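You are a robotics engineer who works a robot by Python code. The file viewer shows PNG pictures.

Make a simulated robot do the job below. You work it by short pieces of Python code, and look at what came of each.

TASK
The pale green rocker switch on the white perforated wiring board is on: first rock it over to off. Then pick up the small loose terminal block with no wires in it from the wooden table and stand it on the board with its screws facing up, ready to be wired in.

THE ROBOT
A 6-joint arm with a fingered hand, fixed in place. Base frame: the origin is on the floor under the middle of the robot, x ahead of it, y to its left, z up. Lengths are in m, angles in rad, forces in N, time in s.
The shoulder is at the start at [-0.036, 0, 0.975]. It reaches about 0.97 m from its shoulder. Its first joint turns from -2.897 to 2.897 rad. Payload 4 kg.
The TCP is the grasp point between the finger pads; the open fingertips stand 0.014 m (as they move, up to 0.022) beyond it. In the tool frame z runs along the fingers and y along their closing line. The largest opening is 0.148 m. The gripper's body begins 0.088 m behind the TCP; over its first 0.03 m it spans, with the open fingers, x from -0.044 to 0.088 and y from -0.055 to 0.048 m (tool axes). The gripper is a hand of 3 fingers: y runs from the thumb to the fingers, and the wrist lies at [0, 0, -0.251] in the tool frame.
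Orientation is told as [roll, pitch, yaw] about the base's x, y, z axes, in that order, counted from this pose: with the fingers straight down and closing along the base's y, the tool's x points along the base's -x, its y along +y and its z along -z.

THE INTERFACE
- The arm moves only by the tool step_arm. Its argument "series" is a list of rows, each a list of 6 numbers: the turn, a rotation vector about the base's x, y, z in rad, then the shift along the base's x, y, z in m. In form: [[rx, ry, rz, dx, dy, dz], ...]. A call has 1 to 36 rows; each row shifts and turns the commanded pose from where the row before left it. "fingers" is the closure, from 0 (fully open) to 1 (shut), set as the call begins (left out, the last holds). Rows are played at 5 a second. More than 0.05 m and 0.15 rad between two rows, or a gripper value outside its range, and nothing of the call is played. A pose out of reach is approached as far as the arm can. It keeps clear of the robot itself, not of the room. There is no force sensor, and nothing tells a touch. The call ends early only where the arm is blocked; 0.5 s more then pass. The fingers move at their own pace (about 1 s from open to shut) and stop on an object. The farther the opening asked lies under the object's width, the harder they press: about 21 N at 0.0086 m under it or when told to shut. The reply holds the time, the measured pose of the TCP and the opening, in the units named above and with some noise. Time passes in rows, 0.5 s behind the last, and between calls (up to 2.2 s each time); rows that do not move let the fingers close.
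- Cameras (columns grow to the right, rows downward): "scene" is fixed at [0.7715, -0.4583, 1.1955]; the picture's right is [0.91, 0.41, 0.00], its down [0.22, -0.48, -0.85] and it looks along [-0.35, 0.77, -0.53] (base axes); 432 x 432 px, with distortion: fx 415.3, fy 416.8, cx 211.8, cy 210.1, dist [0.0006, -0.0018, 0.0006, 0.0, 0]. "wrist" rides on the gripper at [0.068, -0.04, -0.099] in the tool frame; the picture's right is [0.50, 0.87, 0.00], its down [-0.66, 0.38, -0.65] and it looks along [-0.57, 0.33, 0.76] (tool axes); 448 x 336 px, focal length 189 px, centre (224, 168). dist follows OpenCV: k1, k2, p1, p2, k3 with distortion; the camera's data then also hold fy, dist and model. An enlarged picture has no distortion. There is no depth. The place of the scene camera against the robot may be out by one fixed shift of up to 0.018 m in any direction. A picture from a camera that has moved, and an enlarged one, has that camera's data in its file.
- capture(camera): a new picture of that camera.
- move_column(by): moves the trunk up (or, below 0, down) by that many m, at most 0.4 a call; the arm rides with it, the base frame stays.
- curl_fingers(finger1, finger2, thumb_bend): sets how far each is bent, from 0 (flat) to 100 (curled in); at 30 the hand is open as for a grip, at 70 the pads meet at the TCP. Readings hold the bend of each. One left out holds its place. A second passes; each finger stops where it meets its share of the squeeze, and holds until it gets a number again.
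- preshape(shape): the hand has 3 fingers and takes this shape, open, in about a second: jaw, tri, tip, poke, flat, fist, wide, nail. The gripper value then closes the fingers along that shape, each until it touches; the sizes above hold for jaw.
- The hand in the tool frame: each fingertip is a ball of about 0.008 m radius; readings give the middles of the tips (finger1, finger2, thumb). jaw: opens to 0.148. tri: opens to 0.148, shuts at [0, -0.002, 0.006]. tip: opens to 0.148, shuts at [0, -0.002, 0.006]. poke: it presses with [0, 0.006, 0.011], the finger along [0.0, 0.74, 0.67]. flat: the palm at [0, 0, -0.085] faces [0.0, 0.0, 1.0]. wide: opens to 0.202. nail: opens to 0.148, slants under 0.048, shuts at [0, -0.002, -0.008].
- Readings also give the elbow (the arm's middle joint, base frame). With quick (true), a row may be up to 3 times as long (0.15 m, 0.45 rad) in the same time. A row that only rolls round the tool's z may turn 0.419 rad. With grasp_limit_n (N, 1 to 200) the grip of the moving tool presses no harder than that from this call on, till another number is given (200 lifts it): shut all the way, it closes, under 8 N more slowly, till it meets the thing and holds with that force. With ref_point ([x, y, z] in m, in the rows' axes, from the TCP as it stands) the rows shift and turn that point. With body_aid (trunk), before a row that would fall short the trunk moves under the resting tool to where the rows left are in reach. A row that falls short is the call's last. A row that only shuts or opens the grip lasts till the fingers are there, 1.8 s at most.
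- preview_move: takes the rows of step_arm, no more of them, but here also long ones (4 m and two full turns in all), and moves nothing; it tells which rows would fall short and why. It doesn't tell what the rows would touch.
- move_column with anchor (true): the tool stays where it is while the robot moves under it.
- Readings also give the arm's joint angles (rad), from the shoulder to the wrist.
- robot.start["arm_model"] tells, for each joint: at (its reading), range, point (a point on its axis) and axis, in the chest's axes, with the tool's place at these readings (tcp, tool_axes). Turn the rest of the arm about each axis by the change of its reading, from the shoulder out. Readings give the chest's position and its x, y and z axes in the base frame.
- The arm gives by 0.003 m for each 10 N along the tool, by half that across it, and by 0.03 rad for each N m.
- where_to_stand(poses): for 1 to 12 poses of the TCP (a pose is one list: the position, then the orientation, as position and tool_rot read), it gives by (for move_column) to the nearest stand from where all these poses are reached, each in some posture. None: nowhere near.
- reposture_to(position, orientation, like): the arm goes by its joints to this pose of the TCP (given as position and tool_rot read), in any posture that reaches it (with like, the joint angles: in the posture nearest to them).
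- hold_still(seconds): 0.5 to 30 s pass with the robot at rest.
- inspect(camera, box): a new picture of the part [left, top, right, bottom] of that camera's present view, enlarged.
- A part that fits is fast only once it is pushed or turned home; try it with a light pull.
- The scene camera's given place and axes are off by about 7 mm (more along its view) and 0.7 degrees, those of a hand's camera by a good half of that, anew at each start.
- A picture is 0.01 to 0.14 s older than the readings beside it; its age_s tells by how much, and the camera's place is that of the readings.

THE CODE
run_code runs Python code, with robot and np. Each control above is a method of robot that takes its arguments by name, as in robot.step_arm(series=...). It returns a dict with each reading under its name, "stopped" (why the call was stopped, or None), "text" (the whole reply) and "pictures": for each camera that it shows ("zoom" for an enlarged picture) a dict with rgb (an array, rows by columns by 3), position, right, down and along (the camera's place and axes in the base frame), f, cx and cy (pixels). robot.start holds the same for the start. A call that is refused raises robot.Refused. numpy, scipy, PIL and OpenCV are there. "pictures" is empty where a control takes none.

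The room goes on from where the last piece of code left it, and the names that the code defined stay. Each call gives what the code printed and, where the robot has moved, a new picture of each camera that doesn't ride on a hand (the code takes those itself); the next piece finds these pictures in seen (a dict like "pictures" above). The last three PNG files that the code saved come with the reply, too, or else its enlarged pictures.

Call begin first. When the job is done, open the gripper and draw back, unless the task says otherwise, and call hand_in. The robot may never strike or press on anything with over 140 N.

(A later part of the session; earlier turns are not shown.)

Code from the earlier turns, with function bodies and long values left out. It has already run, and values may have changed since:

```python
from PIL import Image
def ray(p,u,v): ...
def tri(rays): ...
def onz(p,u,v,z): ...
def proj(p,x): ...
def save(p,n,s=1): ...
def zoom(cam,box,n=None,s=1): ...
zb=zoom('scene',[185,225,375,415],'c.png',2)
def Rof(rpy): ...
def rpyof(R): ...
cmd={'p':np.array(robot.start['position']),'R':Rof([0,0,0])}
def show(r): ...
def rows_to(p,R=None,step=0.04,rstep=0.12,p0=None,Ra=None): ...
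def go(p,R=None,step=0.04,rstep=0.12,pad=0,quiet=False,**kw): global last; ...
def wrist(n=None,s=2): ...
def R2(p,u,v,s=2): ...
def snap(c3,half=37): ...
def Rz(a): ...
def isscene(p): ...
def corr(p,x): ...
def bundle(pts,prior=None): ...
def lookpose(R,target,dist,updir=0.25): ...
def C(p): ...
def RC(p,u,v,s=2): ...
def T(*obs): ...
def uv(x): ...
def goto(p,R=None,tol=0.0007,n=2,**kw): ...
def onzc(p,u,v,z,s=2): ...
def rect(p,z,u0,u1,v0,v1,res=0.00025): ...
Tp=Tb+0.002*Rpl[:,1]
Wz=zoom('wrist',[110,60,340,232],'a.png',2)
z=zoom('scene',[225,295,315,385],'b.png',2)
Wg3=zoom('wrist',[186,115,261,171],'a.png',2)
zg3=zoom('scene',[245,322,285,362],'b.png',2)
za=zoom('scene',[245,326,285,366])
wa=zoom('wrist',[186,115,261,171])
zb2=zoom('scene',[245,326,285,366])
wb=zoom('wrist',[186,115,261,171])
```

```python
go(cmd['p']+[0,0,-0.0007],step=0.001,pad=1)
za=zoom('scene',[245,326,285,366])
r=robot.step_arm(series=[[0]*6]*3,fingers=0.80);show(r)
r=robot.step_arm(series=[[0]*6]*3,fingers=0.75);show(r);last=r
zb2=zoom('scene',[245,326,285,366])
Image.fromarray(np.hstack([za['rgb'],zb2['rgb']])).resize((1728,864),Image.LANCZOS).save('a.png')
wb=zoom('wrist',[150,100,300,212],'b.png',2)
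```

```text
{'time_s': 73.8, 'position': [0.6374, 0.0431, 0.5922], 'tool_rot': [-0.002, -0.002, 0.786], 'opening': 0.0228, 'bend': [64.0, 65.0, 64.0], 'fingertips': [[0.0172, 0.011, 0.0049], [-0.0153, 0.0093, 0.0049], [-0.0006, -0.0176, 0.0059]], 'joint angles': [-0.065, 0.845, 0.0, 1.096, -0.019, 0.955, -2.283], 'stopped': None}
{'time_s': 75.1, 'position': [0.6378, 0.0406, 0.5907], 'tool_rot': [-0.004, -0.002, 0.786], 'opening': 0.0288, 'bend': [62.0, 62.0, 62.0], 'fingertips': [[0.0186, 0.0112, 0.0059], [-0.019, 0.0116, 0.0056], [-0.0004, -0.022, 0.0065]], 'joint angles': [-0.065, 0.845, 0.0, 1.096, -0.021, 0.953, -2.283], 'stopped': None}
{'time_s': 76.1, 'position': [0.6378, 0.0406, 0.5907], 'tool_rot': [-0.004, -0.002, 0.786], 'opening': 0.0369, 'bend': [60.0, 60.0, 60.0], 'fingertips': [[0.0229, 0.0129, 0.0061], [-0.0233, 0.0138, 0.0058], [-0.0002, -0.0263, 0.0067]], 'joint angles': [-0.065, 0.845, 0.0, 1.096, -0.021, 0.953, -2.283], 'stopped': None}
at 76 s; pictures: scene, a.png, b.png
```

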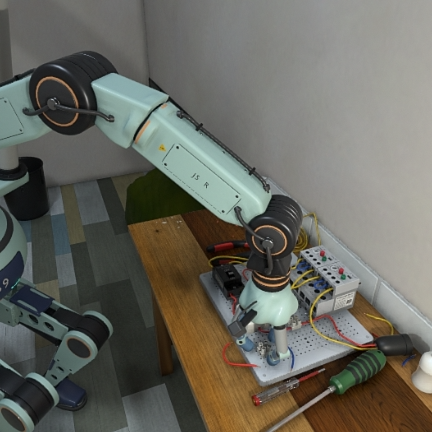

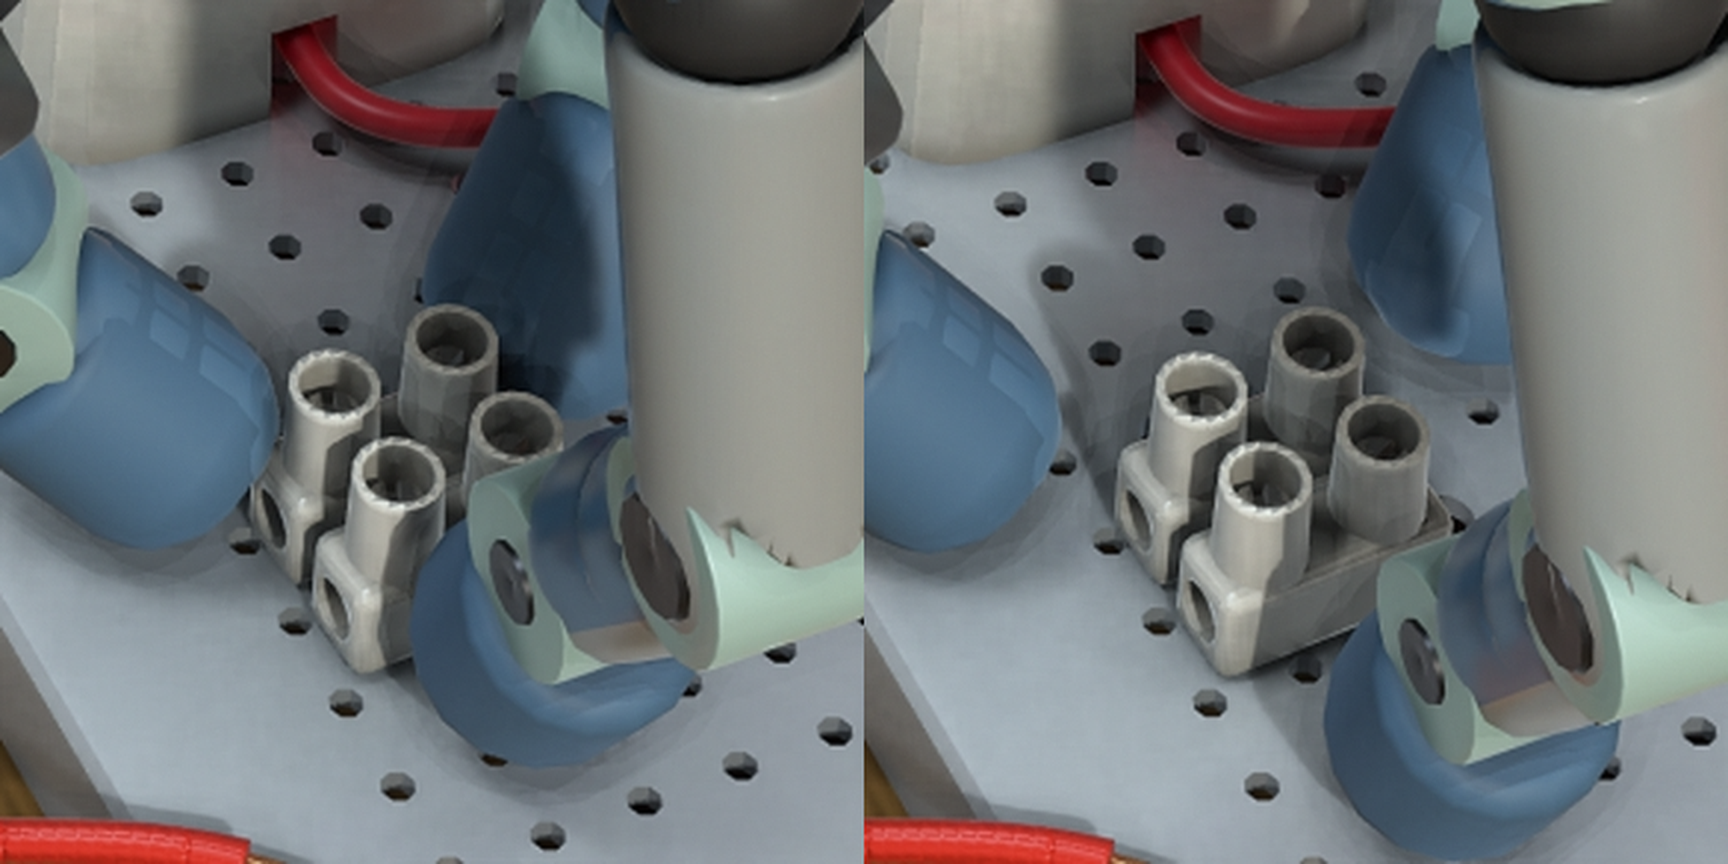

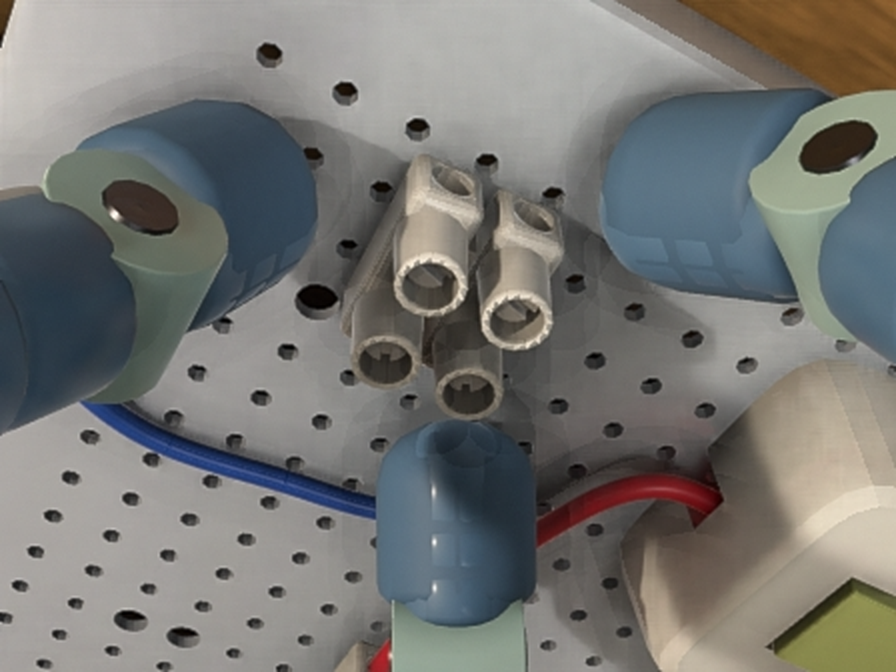

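```python
go(cmd['p']+[0,0,0.03],step=0.008,quiet=True)
go(cmd['p']+[0,0,0.12],step=0.03,quiet=True)
go([0.50,0.04,0.80],Rof([0,0,0.2]),quiet=True)
r=robot.step_arm(series=[[0]*6]*4,fingers=0.0,grasp_limit_n=200)
r=robot.hold_still(seconds=2);show(r);last=r
We=snap([0.61,0.09,0.58],75);save(We,'a.png',2)
go([0.33,0.15,0.86],Rof([0,0,0]))
ze=zoom('scene',[185,225,375,415]);
Image.fromarray(np.hstack([zb['rgb'],ze['rgb']])).resize((1728,864),Image.LANCZOS).save('b.png')
zoom('scene',[225,290,305,370],'c.png',2);
```

```text
{'time_s': 84.1, 'position': [0.5025, 0.0432, 0.799], 'tool_rot': [0.001, -0.005, 0.203], 'opening': 0.148, 'bend': [30.0, 30.0, 30.0], 'fingertips': [[0.0706, 0.0414, 0.006], [-0.0707, 0.0409, 0.007], [0.0003, -0.0823, 0.0055]], 'joint angles': [-0.091, 0.215, 0.0, 1.632, -0.023, 1.049, -1.674], 'stopped': None}
{'time_s': 85.8, 'position': [0.3291, 0.1484, 0.8575], 'tool_rot': [-0.004, -0.004, 0.002], 'opening': 0.148, 'bend': [30.0, 30.0, 30.0], 'fingertips': [[0.0706, 0.0414, 0.006], [-0.0707, 0.0409, 0.007], [0.0003, -0.0823, 0.0055]], 'joint angles': [-0.492, -0.176, 0.0, 2.032, -0.136, 1.073, -1.026], 'stopped': None}
at 86 s; pictures: scene, a.png, b.png, c.png
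```

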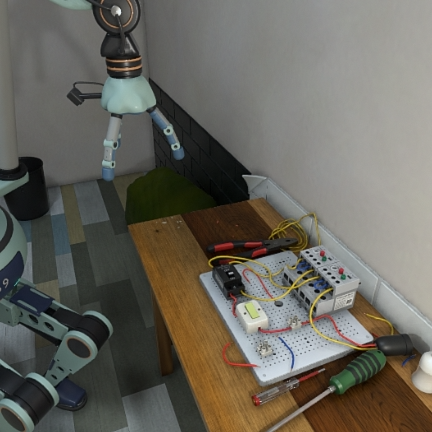

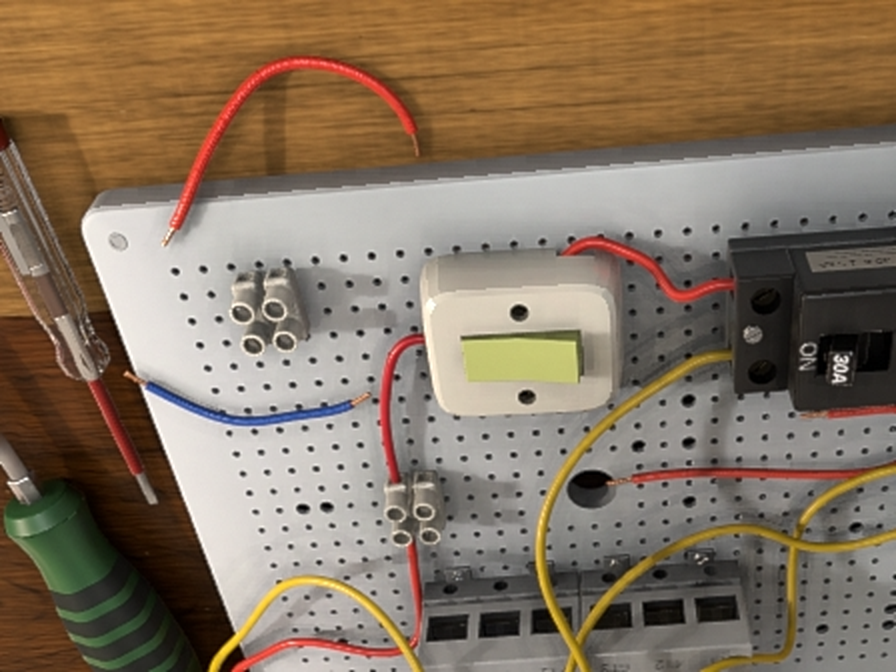

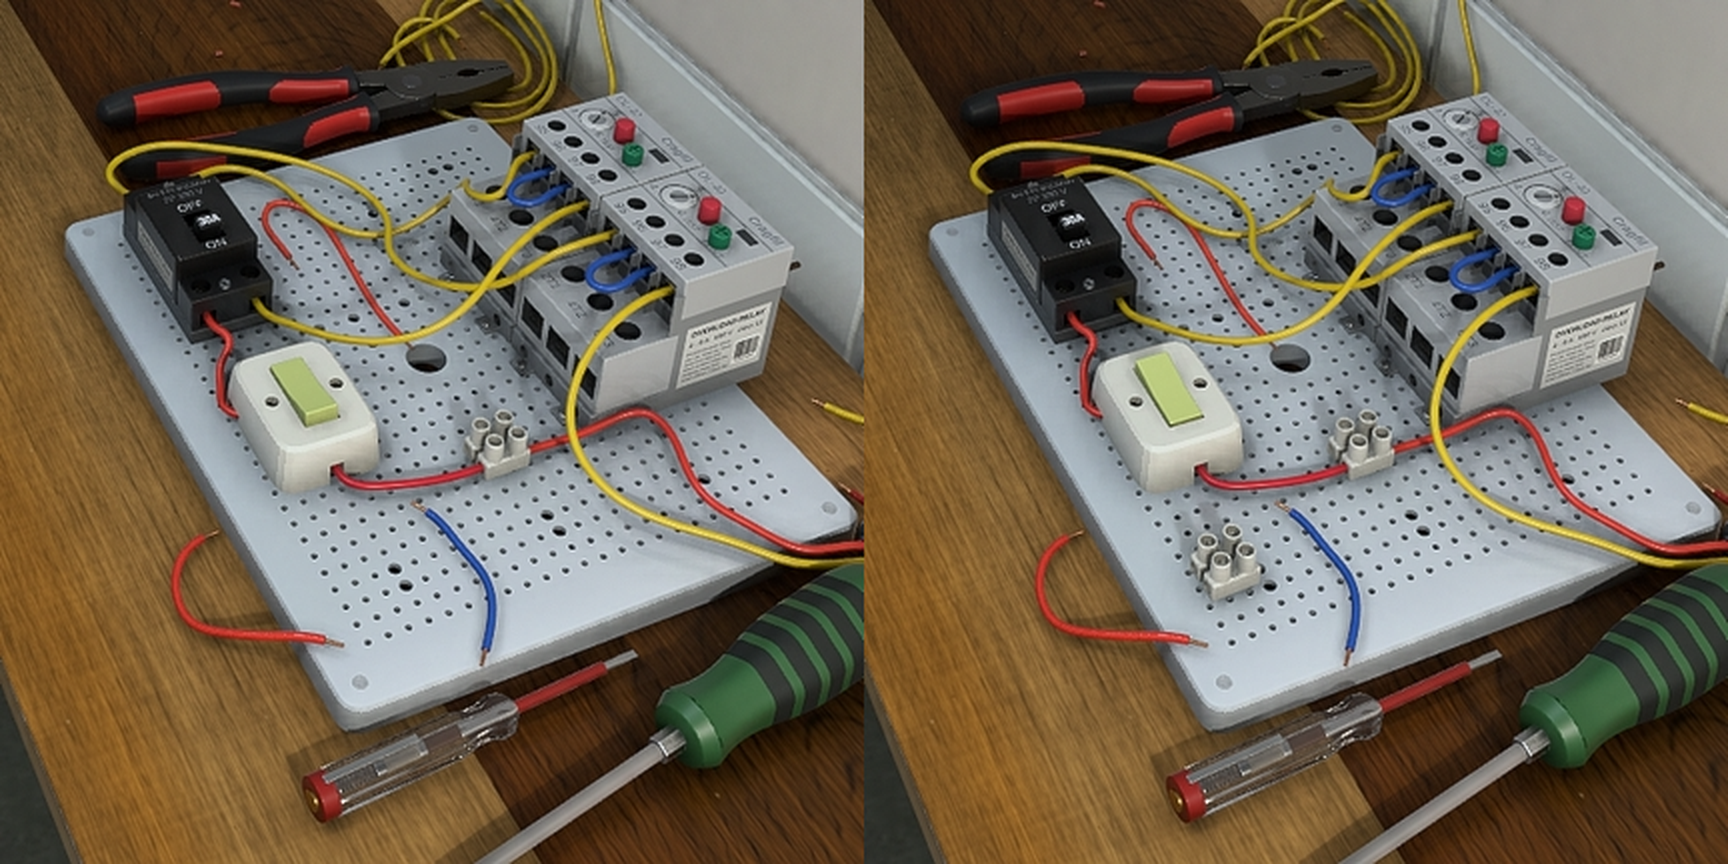

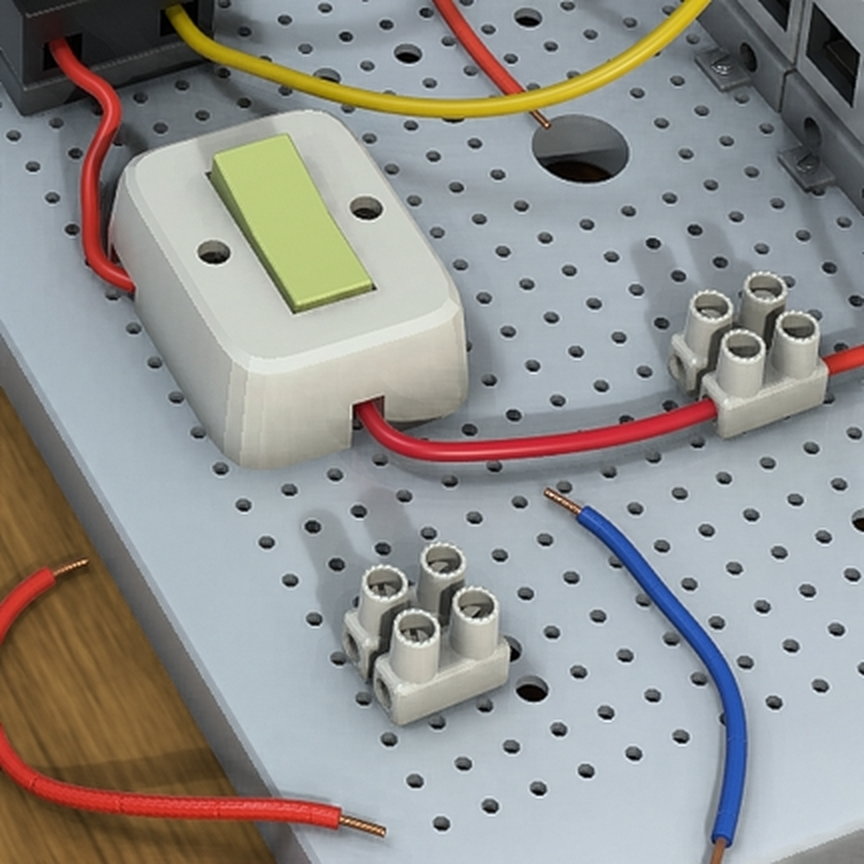

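Request:
hand_in()

```text
Handed in.
```

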